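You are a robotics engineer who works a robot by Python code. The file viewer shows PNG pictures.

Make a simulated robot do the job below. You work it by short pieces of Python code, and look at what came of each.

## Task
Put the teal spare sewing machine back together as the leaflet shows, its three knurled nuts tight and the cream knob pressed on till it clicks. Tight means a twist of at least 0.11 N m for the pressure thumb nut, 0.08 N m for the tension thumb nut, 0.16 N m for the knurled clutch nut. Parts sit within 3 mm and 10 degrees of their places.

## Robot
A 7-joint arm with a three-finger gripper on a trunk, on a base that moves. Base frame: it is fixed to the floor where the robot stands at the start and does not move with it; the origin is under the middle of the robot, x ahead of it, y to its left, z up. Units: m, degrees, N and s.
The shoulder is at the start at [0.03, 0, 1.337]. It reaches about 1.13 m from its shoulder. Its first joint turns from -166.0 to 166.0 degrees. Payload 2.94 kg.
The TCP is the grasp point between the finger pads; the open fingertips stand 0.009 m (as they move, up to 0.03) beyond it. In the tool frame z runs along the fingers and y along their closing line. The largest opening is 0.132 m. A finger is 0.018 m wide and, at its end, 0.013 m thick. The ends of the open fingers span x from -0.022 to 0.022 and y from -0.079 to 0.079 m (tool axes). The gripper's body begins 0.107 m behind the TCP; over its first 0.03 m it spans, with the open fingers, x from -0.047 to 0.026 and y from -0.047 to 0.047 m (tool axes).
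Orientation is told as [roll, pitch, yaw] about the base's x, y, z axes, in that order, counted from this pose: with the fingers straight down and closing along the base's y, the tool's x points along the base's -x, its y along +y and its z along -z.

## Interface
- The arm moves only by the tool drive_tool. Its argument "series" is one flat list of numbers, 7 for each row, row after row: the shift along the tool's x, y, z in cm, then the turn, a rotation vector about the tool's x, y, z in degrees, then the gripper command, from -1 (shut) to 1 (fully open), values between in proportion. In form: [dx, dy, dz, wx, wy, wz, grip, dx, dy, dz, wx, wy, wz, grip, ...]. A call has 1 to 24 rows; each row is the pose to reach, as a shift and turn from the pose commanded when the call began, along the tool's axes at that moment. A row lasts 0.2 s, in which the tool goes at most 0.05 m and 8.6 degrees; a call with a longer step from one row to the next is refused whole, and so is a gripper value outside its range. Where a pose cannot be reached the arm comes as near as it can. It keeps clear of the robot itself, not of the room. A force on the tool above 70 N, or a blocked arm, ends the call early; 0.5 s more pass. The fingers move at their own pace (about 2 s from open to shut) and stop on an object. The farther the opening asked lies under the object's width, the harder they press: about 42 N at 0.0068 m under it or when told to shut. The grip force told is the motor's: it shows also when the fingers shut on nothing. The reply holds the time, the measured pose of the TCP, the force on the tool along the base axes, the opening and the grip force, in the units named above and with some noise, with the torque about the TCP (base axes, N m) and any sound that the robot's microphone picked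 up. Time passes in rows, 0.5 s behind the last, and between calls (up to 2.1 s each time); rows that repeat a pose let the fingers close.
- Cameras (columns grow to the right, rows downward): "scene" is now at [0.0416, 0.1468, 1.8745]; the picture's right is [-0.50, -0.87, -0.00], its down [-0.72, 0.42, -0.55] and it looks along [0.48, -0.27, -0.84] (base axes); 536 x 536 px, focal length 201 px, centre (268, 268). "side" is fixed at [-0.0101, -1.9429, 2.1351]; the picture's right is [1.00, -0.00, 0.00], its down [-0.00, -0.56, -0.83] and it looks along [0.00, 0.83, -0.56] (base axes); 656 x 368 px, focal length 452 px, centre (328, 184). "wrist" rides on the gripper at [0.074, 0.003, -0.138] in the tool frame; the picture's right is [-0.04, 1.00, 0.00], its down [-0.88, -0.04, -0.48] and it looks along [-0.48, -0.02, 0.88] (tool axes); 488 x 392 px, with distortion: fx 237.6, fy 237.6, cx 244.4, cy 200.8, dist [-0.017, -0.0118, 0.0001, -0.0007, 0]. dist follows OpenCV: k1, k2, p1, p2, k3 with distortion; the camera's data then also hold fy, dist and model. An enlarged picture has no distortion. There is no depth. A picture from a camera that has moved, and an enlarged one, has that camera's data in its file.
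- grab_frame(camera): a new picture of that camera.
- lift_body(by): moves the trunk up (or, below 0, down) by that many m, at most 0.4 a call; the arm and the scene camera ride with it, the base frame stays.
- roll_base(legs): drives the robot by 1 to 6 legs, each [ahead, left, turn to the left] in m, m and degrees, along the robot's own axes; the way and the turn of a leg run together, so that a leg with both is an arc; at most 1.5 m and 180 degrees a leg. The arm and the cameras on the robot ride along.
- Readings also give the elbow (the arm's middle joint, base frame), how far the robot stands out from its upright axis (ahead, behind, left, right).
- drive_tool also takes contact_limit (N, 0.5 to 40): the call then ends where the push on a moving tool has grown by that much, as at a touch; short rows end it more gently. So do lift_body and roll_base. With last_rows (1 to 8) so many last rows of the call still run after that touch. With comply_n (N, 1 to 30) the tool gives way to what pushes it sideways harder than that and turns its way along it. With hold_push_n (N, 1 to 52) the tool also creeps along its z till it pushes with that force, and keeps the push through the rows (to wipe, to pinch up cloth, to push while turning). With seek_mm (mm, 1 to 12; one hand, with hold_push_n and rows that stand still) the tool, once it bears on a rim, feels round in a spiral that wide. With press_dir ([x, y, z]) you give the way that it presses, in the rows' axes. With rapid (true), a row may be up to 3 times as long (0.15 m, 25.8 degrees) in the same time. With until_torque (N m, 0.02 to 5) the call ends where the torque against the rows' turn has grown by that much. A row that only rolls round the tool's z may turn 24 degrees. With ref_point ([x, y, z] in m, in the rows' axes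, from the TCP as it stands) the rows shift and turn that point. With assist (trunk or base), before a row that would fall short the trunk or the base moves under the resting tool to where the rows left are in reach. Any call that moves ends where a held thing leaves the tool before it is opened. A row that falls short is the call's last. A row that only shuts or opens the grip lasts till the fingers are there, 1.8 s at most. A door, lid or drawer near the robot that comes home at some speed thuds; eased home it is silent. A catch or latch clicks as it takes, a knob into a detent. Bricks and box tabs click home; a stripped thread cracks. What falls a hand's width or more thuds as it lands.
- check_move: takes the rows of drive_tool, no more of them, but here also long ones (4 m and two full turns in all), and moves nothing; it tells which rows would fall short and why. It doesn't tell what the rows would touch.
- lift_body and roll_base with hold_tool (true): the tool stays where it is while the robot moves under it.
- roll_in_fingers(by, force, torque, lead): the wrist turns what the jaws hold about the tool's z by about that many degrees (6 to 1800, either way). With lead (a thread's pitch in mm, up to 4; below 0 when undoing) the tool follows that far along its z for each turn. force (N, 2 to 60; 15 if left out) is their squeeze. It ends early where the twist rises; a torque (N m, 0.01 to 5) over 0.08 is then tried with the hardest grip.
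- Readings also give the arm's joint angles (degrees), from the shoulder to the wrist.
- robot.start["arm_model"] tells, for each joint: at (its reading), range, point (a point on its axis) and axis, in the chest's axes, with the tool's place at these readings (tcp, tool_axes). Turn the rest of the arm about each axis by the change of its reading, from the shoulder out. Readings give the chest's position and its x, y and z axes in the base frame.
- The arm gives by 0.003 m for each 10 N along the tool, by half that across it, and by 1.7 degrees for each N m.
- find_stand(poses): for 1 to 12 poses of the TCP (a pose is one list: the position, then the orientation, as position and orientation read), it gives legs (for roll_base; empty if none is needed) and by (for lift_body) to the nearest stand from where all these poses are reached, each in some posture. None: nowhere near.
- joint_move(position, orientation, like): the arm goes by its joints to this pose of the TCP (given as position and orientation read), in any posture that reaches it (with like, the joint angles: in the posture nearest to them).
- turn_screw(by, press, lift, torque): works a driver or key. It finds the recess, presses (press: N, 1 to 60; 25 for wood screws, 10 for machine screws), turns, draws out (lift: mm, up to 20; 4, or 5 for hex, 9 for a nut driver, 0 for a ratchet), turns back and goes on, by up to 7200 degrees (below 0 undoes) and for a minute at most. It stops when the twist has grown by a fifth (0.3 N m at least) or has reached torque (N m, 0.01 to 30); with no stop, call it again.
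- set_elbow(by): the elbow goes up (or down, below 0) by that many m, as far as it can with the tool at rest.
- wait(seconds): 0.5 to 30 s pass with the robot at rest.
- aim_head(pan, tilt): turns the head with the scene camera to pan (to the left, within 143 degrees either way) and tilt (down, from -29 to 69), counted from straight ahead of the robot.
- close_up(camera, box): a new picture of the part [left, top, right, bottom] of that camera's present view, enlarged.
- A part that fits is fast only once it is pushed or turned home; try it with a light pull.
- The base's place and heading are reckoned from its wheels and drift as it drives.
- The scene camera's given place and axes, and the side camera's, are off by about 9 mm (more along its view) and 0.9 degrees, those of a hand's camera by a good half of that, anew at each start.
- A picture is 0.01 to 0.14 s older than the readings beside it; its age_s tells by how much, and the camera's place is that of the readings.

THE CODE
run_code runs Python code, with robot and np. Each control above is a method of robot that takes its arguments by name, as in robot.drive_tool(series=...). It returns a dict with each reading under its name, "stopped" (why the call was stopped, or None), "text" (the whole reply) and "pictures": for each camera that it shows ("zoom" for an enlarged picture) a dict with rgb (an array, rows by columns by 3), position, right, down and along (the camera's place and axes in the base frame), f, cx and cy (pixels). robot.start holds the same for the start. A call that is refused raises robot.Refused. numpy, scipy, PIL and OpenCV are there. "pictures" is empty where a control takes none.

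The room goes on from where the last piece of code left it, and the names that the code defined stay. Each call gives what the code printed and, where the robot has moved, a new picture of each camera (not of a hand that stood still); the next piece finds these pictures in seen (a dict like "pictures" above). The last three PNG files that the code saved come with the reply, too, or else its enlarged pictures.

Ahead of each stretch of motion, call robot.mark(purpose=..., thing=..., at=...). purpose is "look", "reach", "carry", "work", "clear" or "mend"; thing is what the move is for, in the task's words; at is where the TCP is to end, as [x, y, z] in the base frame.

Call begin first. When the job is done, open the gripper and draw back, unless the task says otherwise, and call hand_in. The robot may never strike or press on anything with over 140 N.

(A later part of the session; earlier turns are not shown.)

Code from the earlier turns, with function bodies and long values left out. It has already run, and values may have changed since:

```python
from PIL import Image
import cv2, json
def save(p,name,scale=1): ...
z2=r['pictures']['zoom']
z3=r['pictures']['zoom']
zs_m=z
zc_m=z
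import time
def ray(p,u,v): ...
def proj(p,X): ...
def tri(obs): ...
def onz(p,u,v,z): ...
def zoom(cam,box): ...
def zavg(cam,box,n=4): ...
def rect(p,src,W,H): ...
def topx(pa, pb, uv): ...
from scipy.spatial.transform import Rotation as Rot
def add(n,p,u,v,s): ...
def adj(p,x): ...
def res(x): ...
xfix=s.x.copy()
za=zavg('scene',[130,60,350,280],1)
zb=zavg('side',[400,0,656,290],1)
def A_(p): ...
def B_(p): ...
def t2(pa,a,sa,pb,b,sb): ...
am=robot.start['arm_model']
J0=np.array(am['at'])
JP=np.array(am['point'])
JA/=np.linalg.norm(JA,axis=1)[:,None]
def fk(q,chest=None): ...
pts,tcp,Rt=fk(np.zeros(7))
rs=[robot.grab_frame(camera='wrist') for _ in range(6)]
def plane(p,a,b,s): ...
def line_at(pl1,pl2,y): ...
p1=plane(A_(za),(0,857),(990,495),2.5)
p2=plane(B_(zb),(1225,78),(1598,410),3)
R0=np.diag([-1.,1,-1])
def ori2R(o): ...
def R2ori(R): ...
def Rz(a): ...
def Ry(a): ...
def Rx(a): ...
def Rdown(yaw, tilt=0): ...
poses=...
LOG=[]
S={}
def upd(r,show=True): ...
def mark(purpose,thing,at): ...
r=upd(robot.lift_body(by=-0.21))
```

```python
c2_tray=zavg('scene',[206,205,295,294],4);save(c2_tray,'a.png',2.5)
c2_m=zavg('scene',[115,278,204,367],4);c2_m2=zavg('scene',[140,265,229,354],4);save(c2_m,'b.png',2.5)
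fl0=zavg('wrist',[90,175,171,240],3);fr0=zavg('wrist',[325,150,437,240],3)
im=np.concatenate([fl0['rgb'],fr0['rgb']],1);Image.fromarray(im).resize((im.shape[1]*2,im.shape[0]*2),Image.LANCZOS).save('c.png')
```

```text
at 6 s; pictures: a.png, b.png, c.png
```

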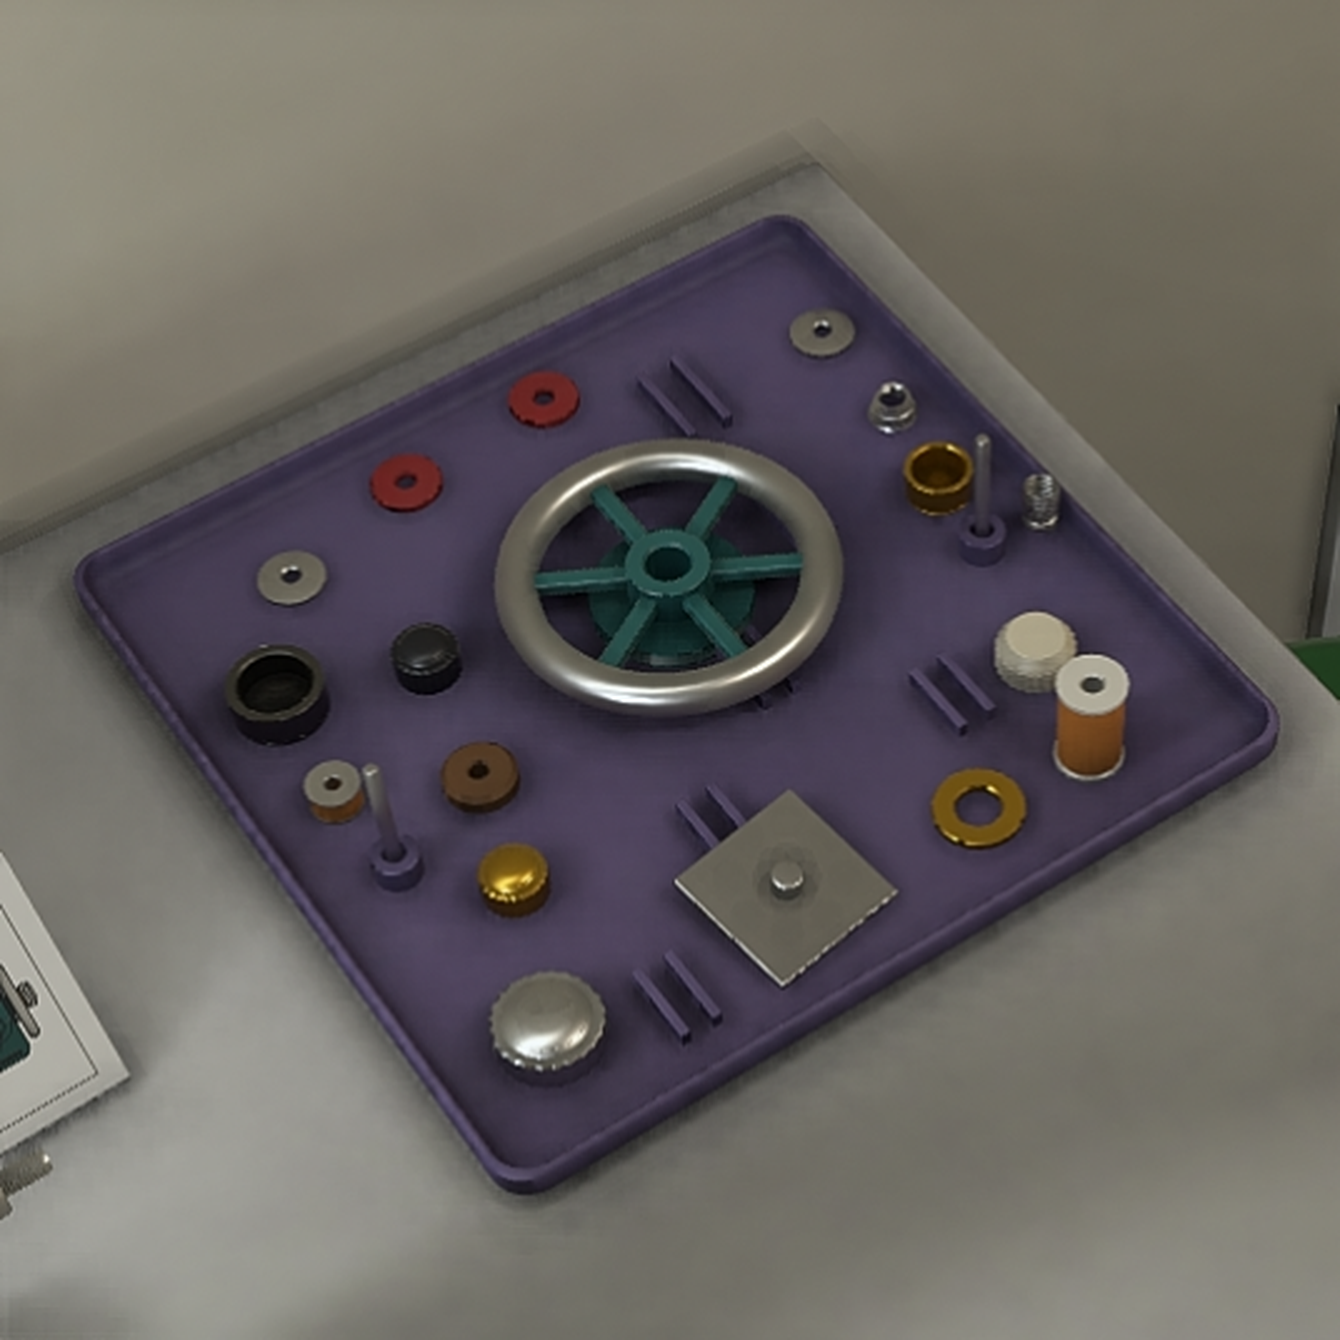

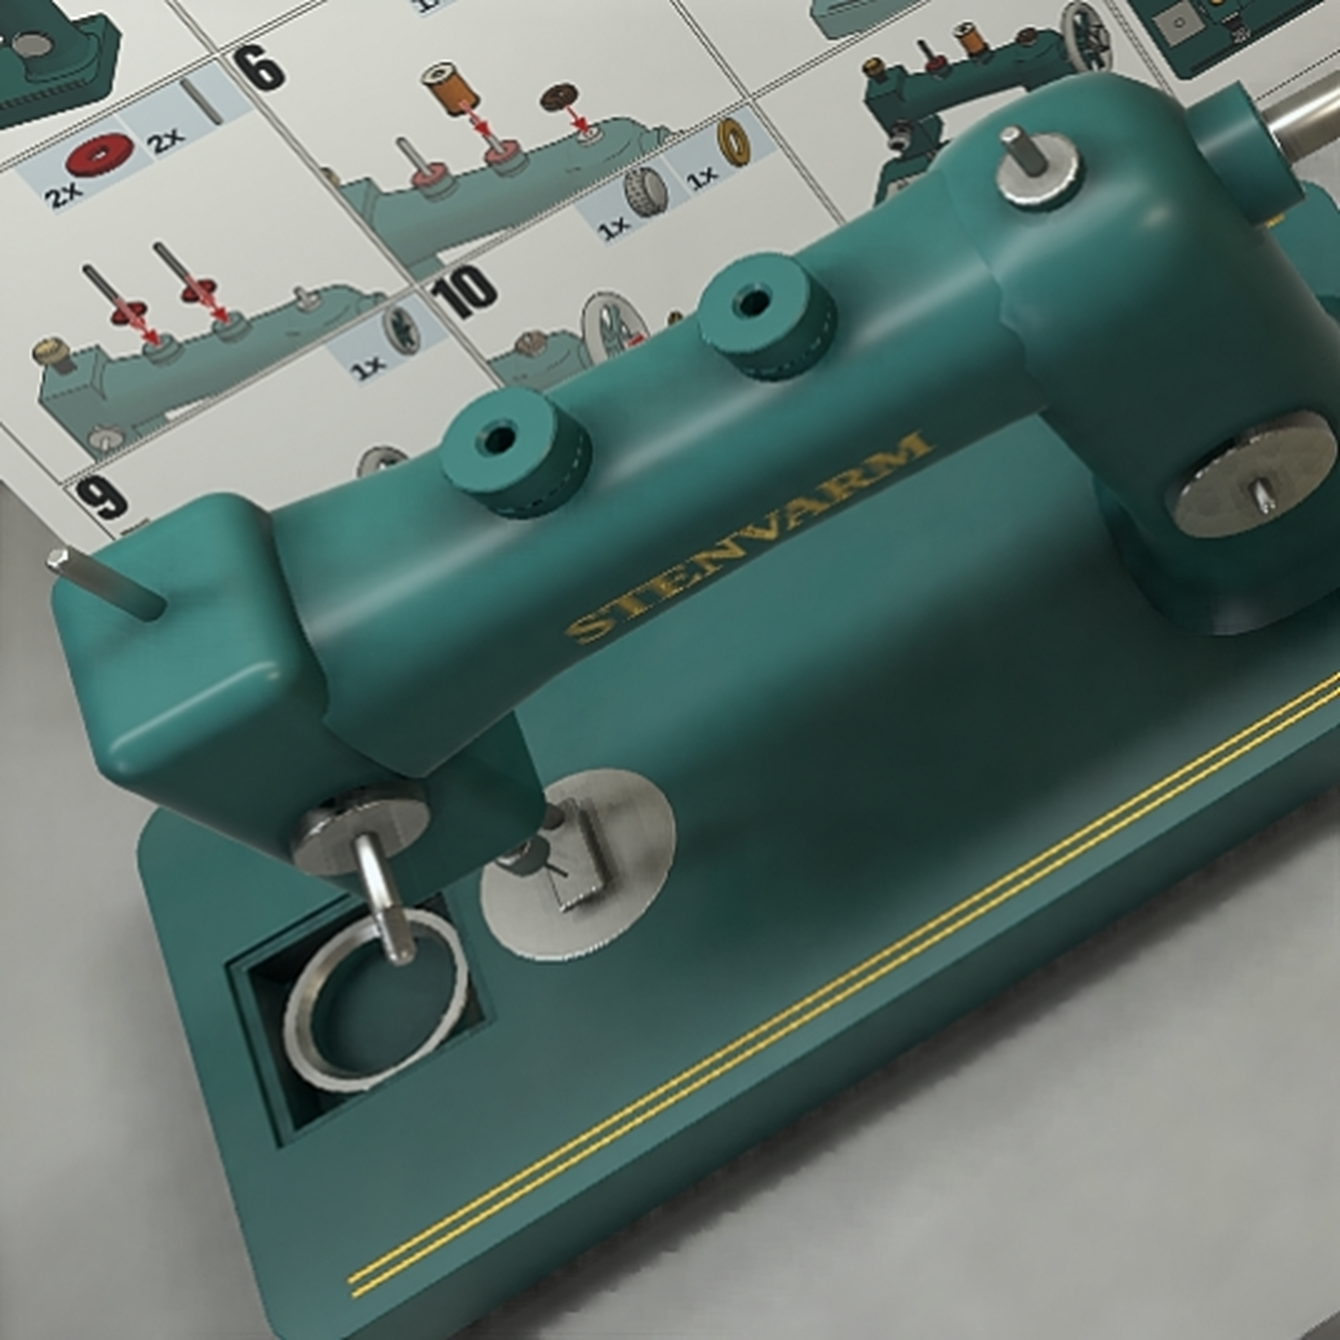

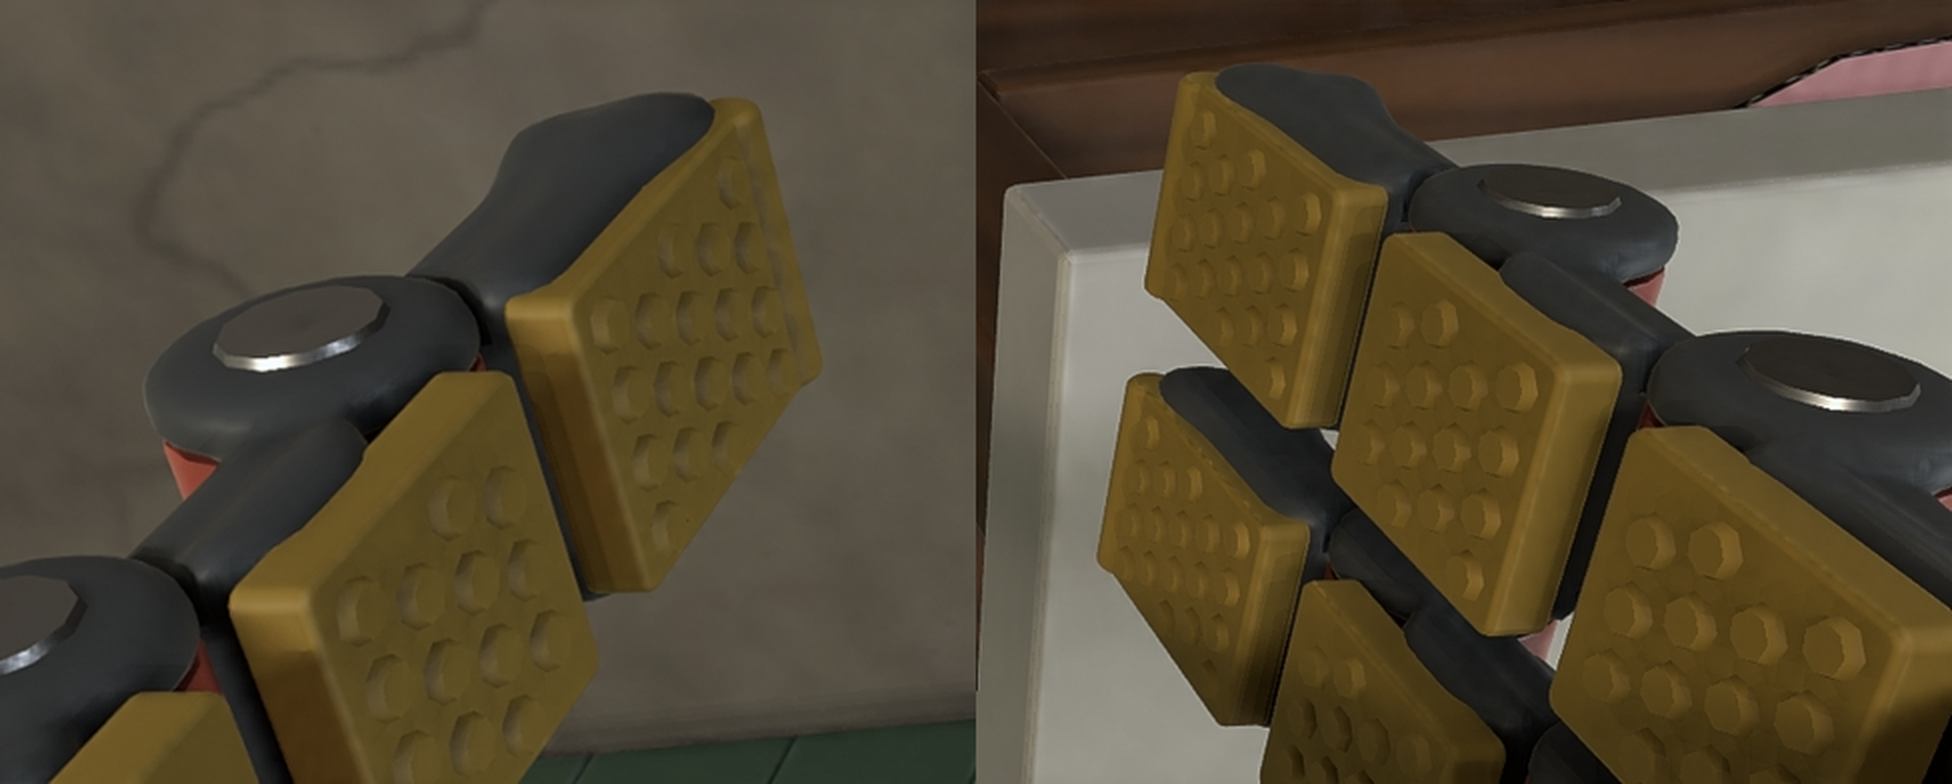

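```python
from scipy.interpolate import PchipInterpolator, CubicSpline
from scipy.spatial.transform import Slerp
OMAX=0.132
S['g']=OMAX
def gcmd(o): return float(np.clip(2*o/OMAX-1,-1,1))
def plan(wps,v=0.22,w=36.,nmin=2,rnd=0.04):
    """wps: list of (p,R[,opening]); rounded polyline, eased; returns list of (p,R,opening)"""
    Ps=[S['p']];Rs=[S['R']];Gs=[S['g']]
    for wp in wps:
        Ps.append(np.array(wp[0],float));Rs.append(Rs[-1] if len(wp)<2 or wp[1] is None else wp[1]);Gs.append(Gs[-1] if len(wp)<3 or wp[2] is None else wp[2])
    Ps=np.array(Ps);RR=Rot.from_matrix(np.array(Rs))
    seg=np.maximum(np.linalg.norm(np.diff(Ps,axis=0),axis=1)/v,np.degrees((RR[:-1].inv()*RR[1:]).magnitude())/w)+1e-4
    T=np.r_[0,np.cumsum(seg)];sl=Slerp(T,RR)
    def lin(t): return np.array([np.interp(t,T,Ps[:,k]) for k in range(3)])
    def pos(t):
        for i in range(1,len(T)-1):
            h=min(0.45*seg[i-1],0.45*seg[i],rnd/v)
            if abs(t-T[i])<h:
                u=(t-T[i]+h)/(2*h);return (1-u)**2*lin(T[i]-h)+2*u*(1-u)*Ps[i]+u*u*lin(T[i]+h)
        return lin(t)
    ta=min(0.5,T[-1]);TT=T[-1]+ta;n=max(nmin,int(np.ceil(TT/0.2)))
    out=[]
    for k in range(1,n+1):
        t=TT*k/n
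        s=t*t/(2*ta) if t<ta else (T[-1]-(TT-t)**2/(2*ta) if t>TT-ta else t-ta/2)
        s=min(max(s,0),T[-1]);i=min(np.searchsorted(T,s,side='left'),len(T)-1);i=max(i,1)
        out.append((pos(s),sl(s).as_matrix(),Gs[i]))
    return out
def rows(path,p0,R0_):
    ser=[]
    for p,R,g in path:
        ser+=list(R0_.T@(p-p0)*100)+list(Rot.from_matrix(R0_.T@R).as_rotvec(degrees=True))+[gcmd(g)]
    return [round(float(x),4) for x in ser]
def run(path,show=True,**kw):
    p0,R0_=S['p'],S['R']
    nch=int(np.ceil(len(path)/24));sz=int(np.ceil(len(path)/nch))
    for i in range(0,len(path),sz):
        ch=path[i:i+sz]
        r=robot.drive_tool(series=rows(ch,p0,R0_),**kw);S['g']=ch[-1][2];upd(r,show)
        p0,R0_=ch[-1][0],ch[-1][1]
        if r['stopped']: break
    if show: print('   err mm',np.round((S['p']-path[-1][0])*1000,1),'deg',np.round(Rot.from_matrix(S['R']@path[-1][1].T).as_rotvec(degrees=True),2),'q',S['q'],'elbow',r['elbow'])
    return r
def go(wps,v=0.22,w=36.,nmin=2,rnd=0.04,hold=0,**kw):
    path=plan(wps,v,w,nmin,rnd);path+=[path[-1]]*hold
    return run(path,**kw)
def chk(wps):
    path=[];R=S['R']
    for wp in wps:
        if len(wp)>1 and wp[1] is not None:R=wp[1]
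        path.append((np.array(wp[0],float),R,S['g']))
    print(robot.check_move(series=rows(path,S['p'],S['R']))['text'])
chk([([0.88,-0.46,0.93],Rdown(0,7)),([1.02,-0.295,0.82],Rdown(0,7)),([0.989,-0.553,0.82],Rdown(0,7)),([1.107,-0.443,0.81],Rdown(0,4)),([0.6,0,0.97],Rdown(-50,7)),([0.74,0.21,0.845],Rdown(-87,7)),([0.749,0.145,1.08],Rdown(0,0))])
r=go([([0.70,-0.62,0.94],Rdown(0,3)),([0.88,-0.46,0.93],Rdown(0,7))])
```

```text
every row is in reach
t 9.5 p [0.8794, -0.4615, 0.9308] o [0.3, -6.9, 0.0] F [-0.4, -0.1, -0.7] T [-0.01, -0.04, -0.03] open 0.1323 gf 0.0 stop None ["joints allow a turn about the tool's z of: [190.0, -150.0]"]
   err mm [-0.6 -1.5  0.8] deg [0.3  0.1  0.04] q [ 15.8  15.   31.2  89.9   3.7  37.2 -18.7] elbow [0.5368, -0.3758, 1.4693]
at 9 s; pictures: scene, wrist, side
```

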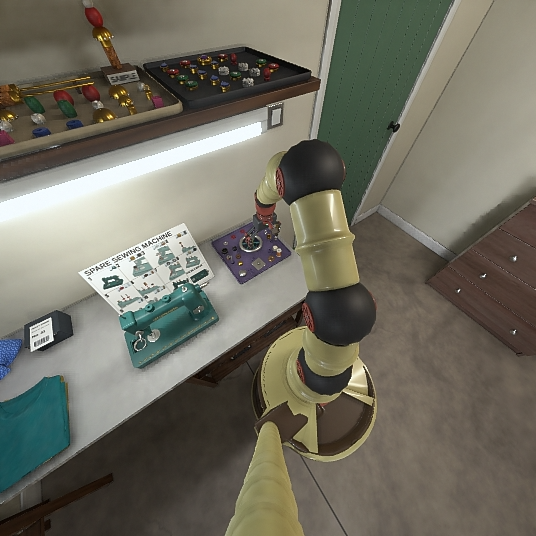

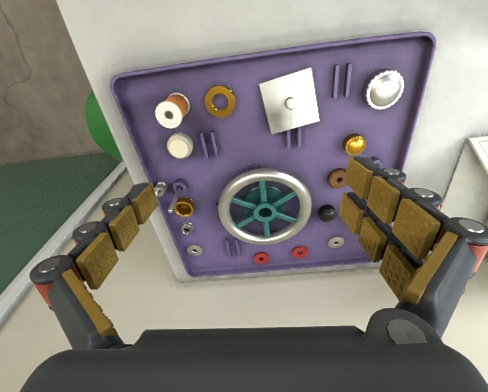

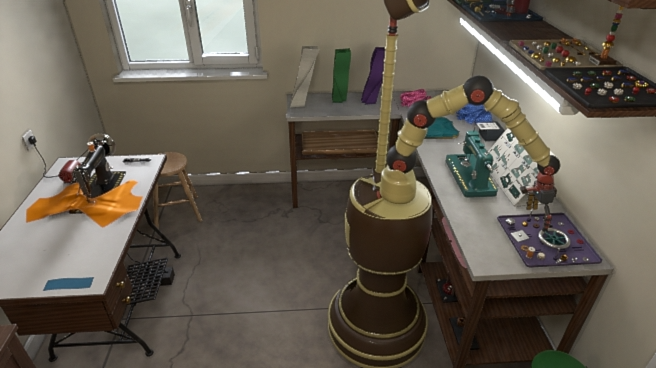

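```python
import os,glob,pickle
SZ={'wrist':(488,392),'scene':(536,536),'side':(656,368)}
def mosaic(cam='wrist',box=None,k=4):
    W,H=SZ[cam]
    if box is None: box=[0,0,W,330 if cam=='wrist' else H]
    base=robot.grab_frame(camera=cam)['pictures'][cam]
    tw,th=W/k,H/k
    box=[max(0,box[0]),max(0,box[1]),min(W,box[2]),min(H,box[3])]
    nx=max(1,int(np.ceil((box[2]-box[0]-tw)/(tw*0.88)))+1);ny=max(1,int(np.ceil((box[3]-box[1]-th)/(th*0.88)))+1)
    xs=np.clip(np.linspace(box[0],max(box[0],box[2]-tw),nx),0,W-tw);ys=np.clip(np.linspace(box[1],max(box[1],box[3]-th),ny),0,H-th)
    f=base['f']*k;cx=(base['cx']-box[0])*k;cy=(base['cy']-box[1])*k
    MW,MH=int((box[2]-box[0])*k),int((box[3]-box[1])*k)
    acc=np.zeros((MH,MW,3),np.float32);wt=np.zeros((MH,MW),np.float32)
    wx=np.minimum(np.arange(W)+1,W-np.arange(W)).clip(0,40);wy=np.minimum(np.arange(H)+1,H-np.arange(H)).clip(0,40);w0=np.outer(wy,wx).astype(np.float32)**2
    for y in ys:
        for x in xs:
            t=zoom(cam,[x,y,x+tw,y+th]);s=f/t['f']
            M=np.array([[s,0,cx-s*t['cx']+(s-1)*0.5],[0,s,cy-s*t['cy']+(s-1)*0.5]])
            ww=cv2.warpAffine(w0,M,(MW,MH));acc+=cv2.warpAffine(t['rgb'].astype(np.float32),M,(MW,MH),flags=cv2.INTER_CUBIC,borderMode=cv2.BORDER_REPLICATE)*ww[...,None];wt+=ww
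    p={kk:base[kk] for kk in('position','right','down','along')}
    p.update(f=f,cx=cx-0.5,cy=cy-0.5,rgb=(acc/np.maximum(wt,1e-6)[...,None]).clip(0,255).astype(np.uint8),cam=cam,tp=S['p'].copy(),tR=S['R'].copy(),open=S['open'])
    return p
t0=time.time();V={}
V['A']=mosaic('wrist',[90,20,450,300],5);print(time.time()-t0,V['A']['rgb'].shape);save(V['A'],'a.png')
t=zoom('wrist',[100,100,200,180]);print({a:b for a,b in t.items() if a!='rgb'})
```

```text
15.69447946548462 (1400, 1800, 3)
{'position': array([ 0.7881, -0.4598,  1.0582]), 'right': array([0.0427, 0.999 , 0.0097]), 'down': array([ 0.8158, -0.0405,  0.5768]), 'along': array([ 0.5767, -0.0168, -0.8168]), 'f': 1139.7, 'cx': 700.8, 'cy': 490.5, 'age_s': 0.027}
at 9 s; pictures: a.png
```

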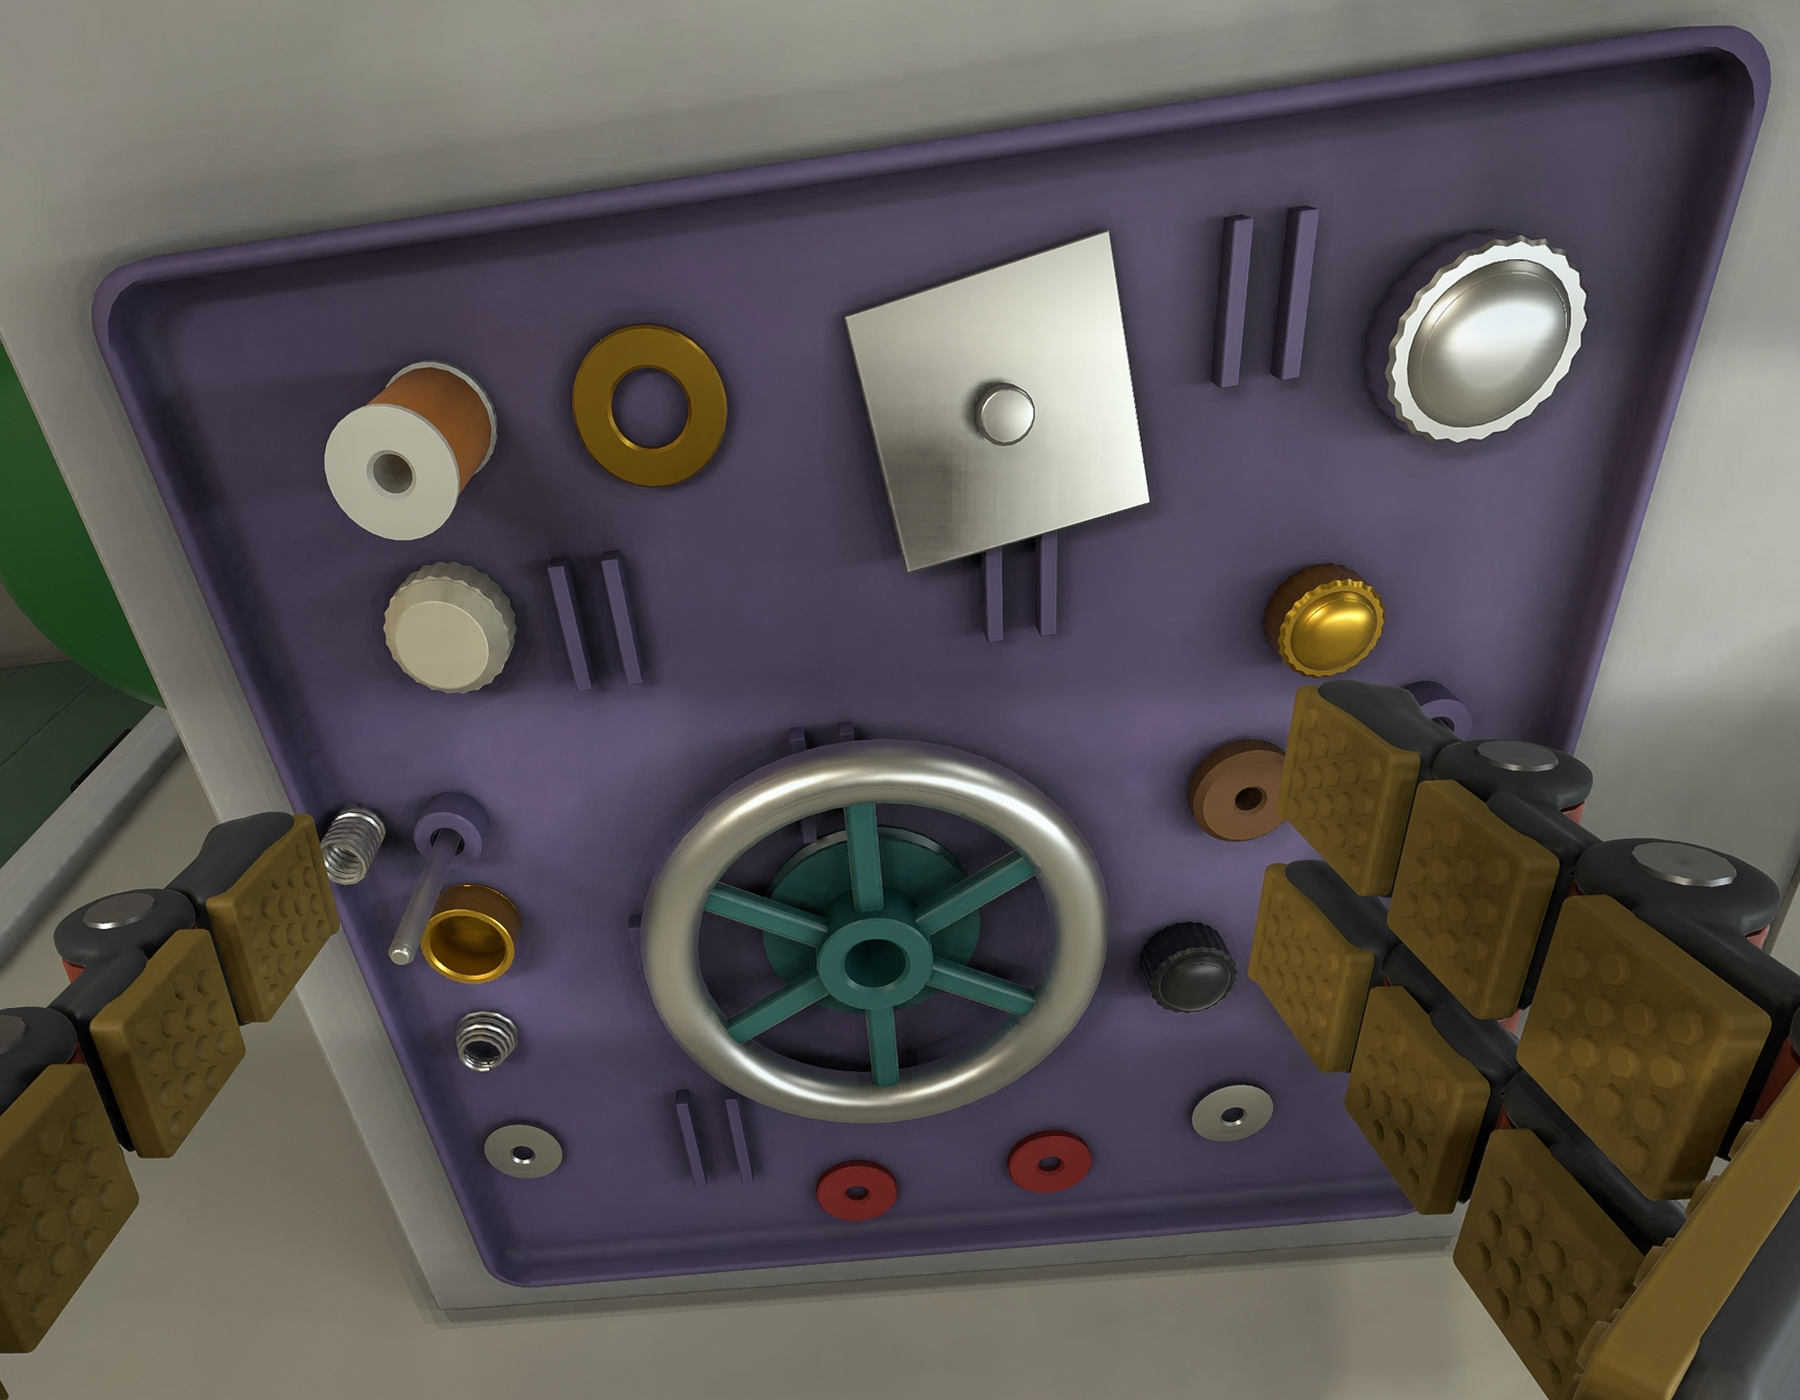

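```python
r=go([([0.97,-0.35,0.885],Rdown(-55,7),0.05)],hold=1)
V['B']=mosaic('wrist',[60,10,430,300],5);save(V['B'],'a.png')
```

```text
t 12.5 p [0.9695, -0.3478, 0.8857] o [0.2, -7.2, -55.1] F [-0.7, -0.2, 1.1] T [-0.04, -0.02, 0.03] open 0.05 gf 0.1 stop None ["joints allow a turn about the tool's z of: [110.0, -230.0]"]
   err mm [-0.5  2.2  0.7] deg [-0.05 -0.28 -0.08] q [ 1.1 28.6 28.8 76.1 -8.4 42.2 59.9] elbow [0.615, -0.3178, 1.4106]
at 13 s; pictures: scene, wrist, side, a.png
```

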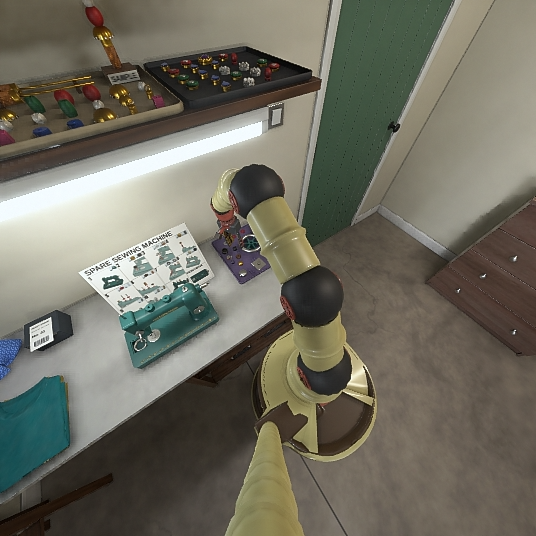

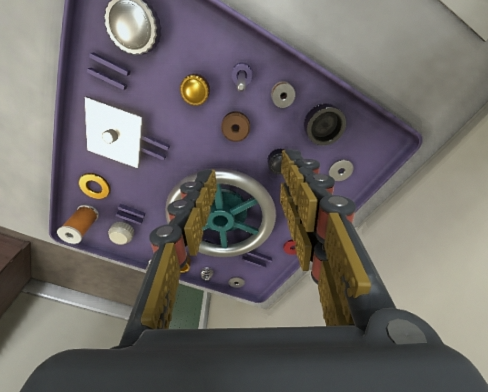

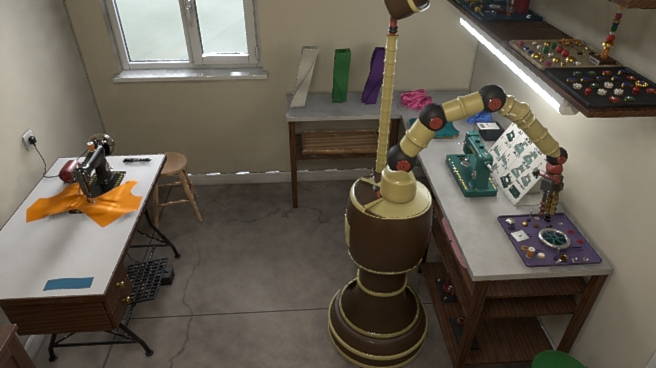

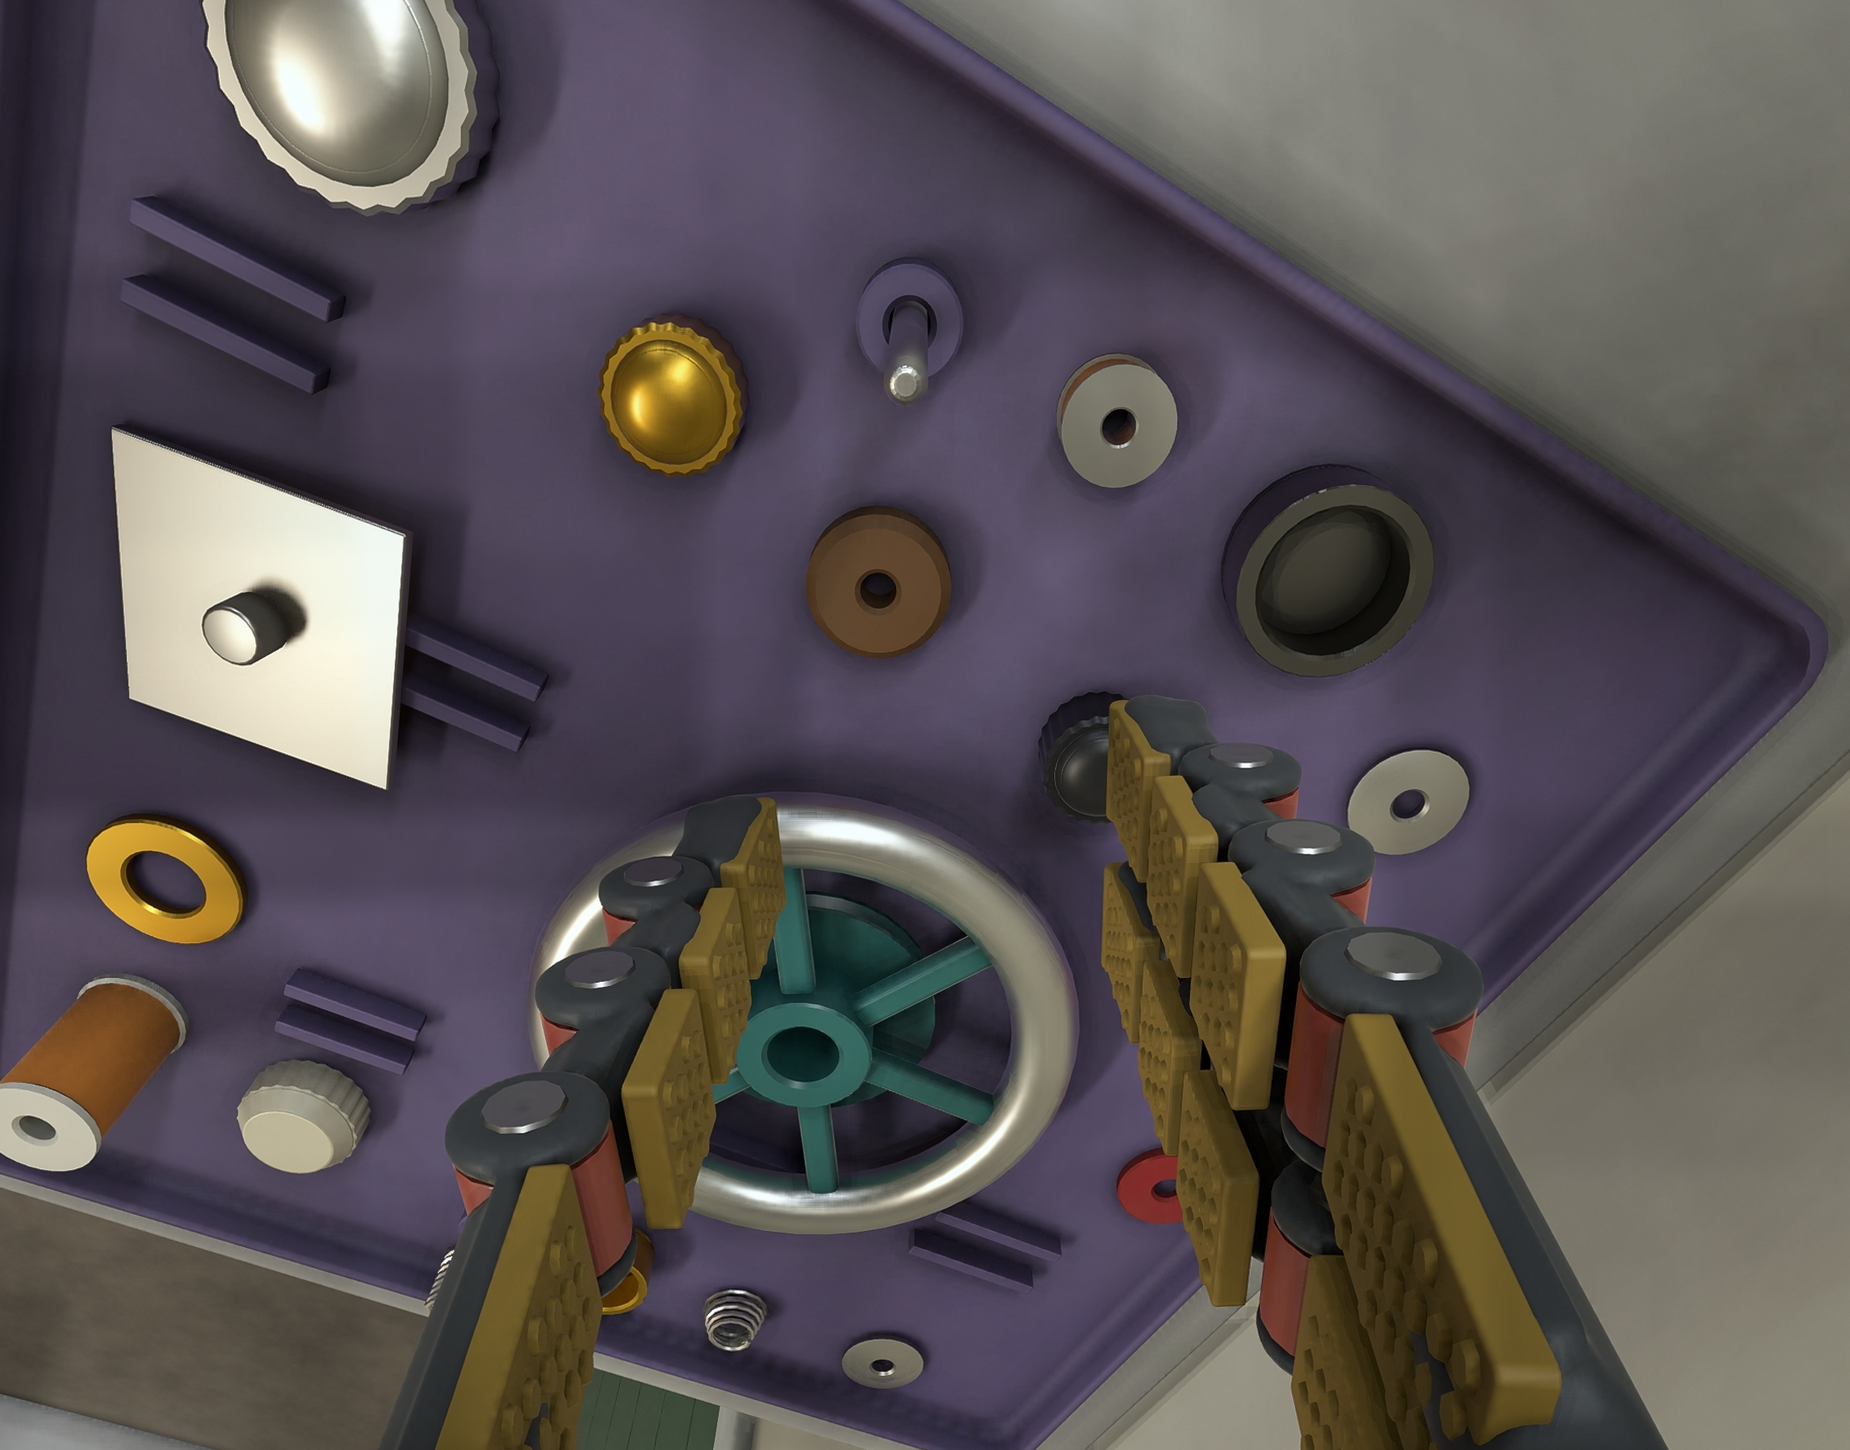

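```python
from scipy.ndimage import map_coordinates, gaussian_filter
from scipy.optimize import minimize
from PIL import ImageDraw
MX=np.zeros(6)   # wrist mount correction in camera axes (right,down,along)
def camR(p):
    M=np.stack([p['right'],p['down'],p['along']],1);U,_,Vt=np.linalg.svd(M);return U@Vt
def cal(p,x=None,e=None):
    x=MX if x is None else x
    C=camR(p);pos=p['position']+C@x[:3];C=C@Rot.from_rotvec(x[3:6]).as_matrix()
    e=p.get('e') if e is None else e
    if e is not None:
        E=Rot.from_rotvec(e[3:]).as_matrix();pos=p['tp']+E@(pos-p['tp'])+e[:3];C=E@C
    q=dict(p);q.update(position=pos,right=C[:,0],down=C[:,1],along=C[:,2]);return q
def basis(n):
    n=np.array(n,float);n/=np.linalg.norm(n);a=np.cross([0,1,0] if abs(n[1])<0.9 else [1,0,0],n);a/=np.linalg.norm(a);return a,np.cross(n,a),n
def onplane(p,u,v,X0,n):
    d=ray(p,u,v);n=np.array(n,float);return p['position']+d*((np.array(X0)-p['position'])@n)/(d@n)
def circ(X,r,n=(0,0,1),th=None):
    a,b,_=basis(n);th=np.linspace(0,2*np.pi,90) if th is None else th
    return np.array(X)+r*(np.outer(np.cos(th),a)+np.outer(np.sin(th),b))
def _sm(p):
    if '_s' not in p: p['_s']=cv2.GaussianBlur(np.sqrt(p['rgb'].astype(np.float32)+4),(0,0),0.9)
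    return p['_s']
def fitc(p,X0,r0,n=(0,0,1),srch=0.001,dr=0.0007,arc=None,q=None,fixr=False):
    """fit a circle on the plane through X0; arc=(a0,a1): image angles in degrees (0 right, 90 down) to use"""
    im=_sm(p);q=cal(p) if q is None else q
    a,b,n=basis(n);th=np.linspace(0,2*np.pi,120,endpoint=False);X0=np.array(X0,float)
    if arc is not None:
        uv=proj(q,circ(X0,r0,n,th))-proj(q,X0);an=np.degrees(np.arctan2(uv[:,1],uv[:,0]))
        arcs=[arc] if np.isscalar(arc[0]) else arc
        th=th[np.any([((an-a0)%360)<=((a1-a0)%360) for a0,a1 in arcs],0)]
    U=np.outer(np.cos(th),a)+np.outer(np.sin(th),b);h=1.0*np.linalg.norm(X0-q['position'])/q['f']
    def samp(P):
        uv=proj(q,P).astype(np.float32);sh=uv.shape[:-1];uv=uv.reshape(-1,sh[-1],2)
        return cv2.remap(im,uv[...,0],uv[...,1],cv2.INTER_LINEAR,borderMode=cv2.BORDER_REPLICATE).reshape(*sh,3)
    def score(xs):
        C=X0+np.outer(xs[:,0],a)+np.outer(xs[:,1],b);r=(r0+xs[:,2])[:,None,None]
        g=np.linalg.norm(samp(C[:,None]+(r+h)*U)-samp(C[:,None]+(r-h)*U),axis=-1);return np.sqrt(g+0.05).mean(1)
    best=np.zeros(3);s,d=srch,(0 if fixr else dr)
    for it in range(3):
        m=int(np.clip(2*s/h,9,31)) if it==0 else 9
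        gr=np.stack(np.meshgrid(np.linspace(-s,s,m),np.linspace(-s,s,m),np.linspace(-d,d,int(np.clip(2*d/h,7,15)) if d>0 else 1)),-1).reshape(-1,3)+best
        sc=score(gr);best=gr[sc.argmax()];s=2.2*s/(m-1) if it else max(2.2*s/(m-1),h);d=0 if fixr else s
    X=X0+best[0]*a+best[1]*b;r=r0+best[2]
    p.setdefault('_ov',[]).append(proj(q,circ(X,r,n)))
    return X,r,proj(q,X)
def show(p,name='a.png',crop=None,scale=1,extra=(),clear=True,gain=1.):
    im=Image.fromarray((p['rgb']*float(gain)).clip(0,255).astype(np.uint8));x0=y0=0
    if crop is not None: crop=[int(c) for c in crop];im=im.crop(crop);x0,y0=crop[:2]
    if scale!=1: im=im.resize((int(im.width*scale),int(im.height*scale)),Image.LANCZOS)
    d=ImageDraw.Draw(im)
    for col,L in(((0,255,0),p.get('_ov',[])),((255,0,255),extra)):
        for uv in L:
            uv=(np.atleast_2d(uv)-[x0,y0]+0.5)*scale-0.5
            if len(uv)==1: u,v=uv[0];d.line([u-6,v,u+6,v],fill=col);d.line([u,v-6,u,v+6],fill=col)
            elif len(uv)>20:
                for u,v in uv: d.ellipse([u-1,v-1,u+0.6,v+0.6],fill=col)
            else: d.line([tuple(x) for x in uv],fill=col)
    if clear:p['_ov']=[]
    im.save(name)
OB=[] # (view, name, u, v, sigma px)
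def obc(vn,name,u,v,z,r,sig=0.7,**kw):
    p=V[vn];X,rr,uv=fitc(p,onz(cal(p),u,v,z),r,**kw);OB.append((vn,name,uv[0],uv[1],sig));print(vn,name,X,round(rr*2000,2),uv.round(1));return X,rr
def obp(vn,name,u,v,sig=1.5): OB.append((vn,name,u,v,sig));V[vn].setdefault('_ov',[]).append(np.array([u,v]))
for n,u,v,z,r in[('washer',650,405,.783,.008),('spool',392,471,.823,.0125),('wheel',876,962,.806,.0075),('tyre',1248,797,.79,.0035),('discA',523,1152,.783,.012),('discB',1233,1113,.783,.012),('red1',857,1192,.784,.013),('red2',1050,1163,.784,.013),('case',468,947,.795,.0135)]: obc('A',n,u,v,z,r,dr=0.001)
for n,u,v in[('pc1',908,572),('pc2',846,317),('pc3',1109,232),('pc4',1149,502),('pknob',1006,414)]:obp('A',n,u,v)
for n,u,v,z,r in[('washer',164,881,.783,.008),('wheel',803,1058,.806,.0075),('tyre',878,591,.79,.0035),('discA',882,1364,.783,.012),('discB',1409,802,.783,.012),('bobbin',1119,427,.792,.0095),('bcup',1335,582,.797,.0175),('spool',36,1129,.823,.0125),('hold1',910,324,.791,.008)]: obc('B',n,u,v,z,r,dr=0.001)
for n,u,v in[('pc1',387,788),('pc2',129,698),('pc3',112,429),('pc4',405,536),('pknob',230,629),('pin1',905,384)]:obp('B',n,u,v)
show(V['A'],'a.png');show(V['B'],'b.png')
```

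```text
A washer [ 0.8485 -0.4865  0.783 ] 16.86 [649.5 408.3]
A spool [ 0.8494 -0.5333  0.823 ] 25.5 [391.8 474. ]
A wheel [ 0.9872 -0.4381  0.806 ] 16.52 [874.5 963. ]
A tyre [ 0.9501 -0.3395  0.79  ] 6.86 [1247.9  798.5]
A discA [ 1.079  -0.5521  0.783 ] 25.63 [ 522.9 1151.7]
A discB [ 1.0734 -0.3192  0.783 ] 25.83 [1231.9 1113.3]
A red1 [ 1.1043 -0.4416  0.784 ] 27.63 [ 856.5 1193.5]
A red2 [ 1.0934 -0.3769  0.784 ] 27.7 [1049.4 1164.5]
A case [ 0.9843 -0.5502  0.795 ] 25.72 [467.  946.5]
B washer [ 0.8542 -0.4845  0.783 ] 16.72 [165.1 882.7]
B wheel [ 0.9935 -0.4342  0.806 ] 16.48 [ 802.8 1054.6]
B tyre [ 0.9549 -0.3385  0.79  ] 6.87 [877.9 590.2]
B discA [ 1.0854 -0.5508  0.783 ] 25.66 [ 882.2 1363.6]
B discB [ 1.0786 -0.3187  0.783 ] 25.95 [1407.5  803.3]
B bobbin [ 0.9752 -0.291   0.792 ] 20.07 [1118.8  427.3]
B bcup [ 1.024  -0.2909  0.797 ] 35.55 [1333.4  585.5]
B spool [ 0.8561 -0.5292  0.823 ] 24.87 [  34.5 1130.7]
B hold1 [ 0.9359 -0.2969  0.791 ] 17.39 [909.6 322.8]
at 13 s; pictures: a.png, b.png
```

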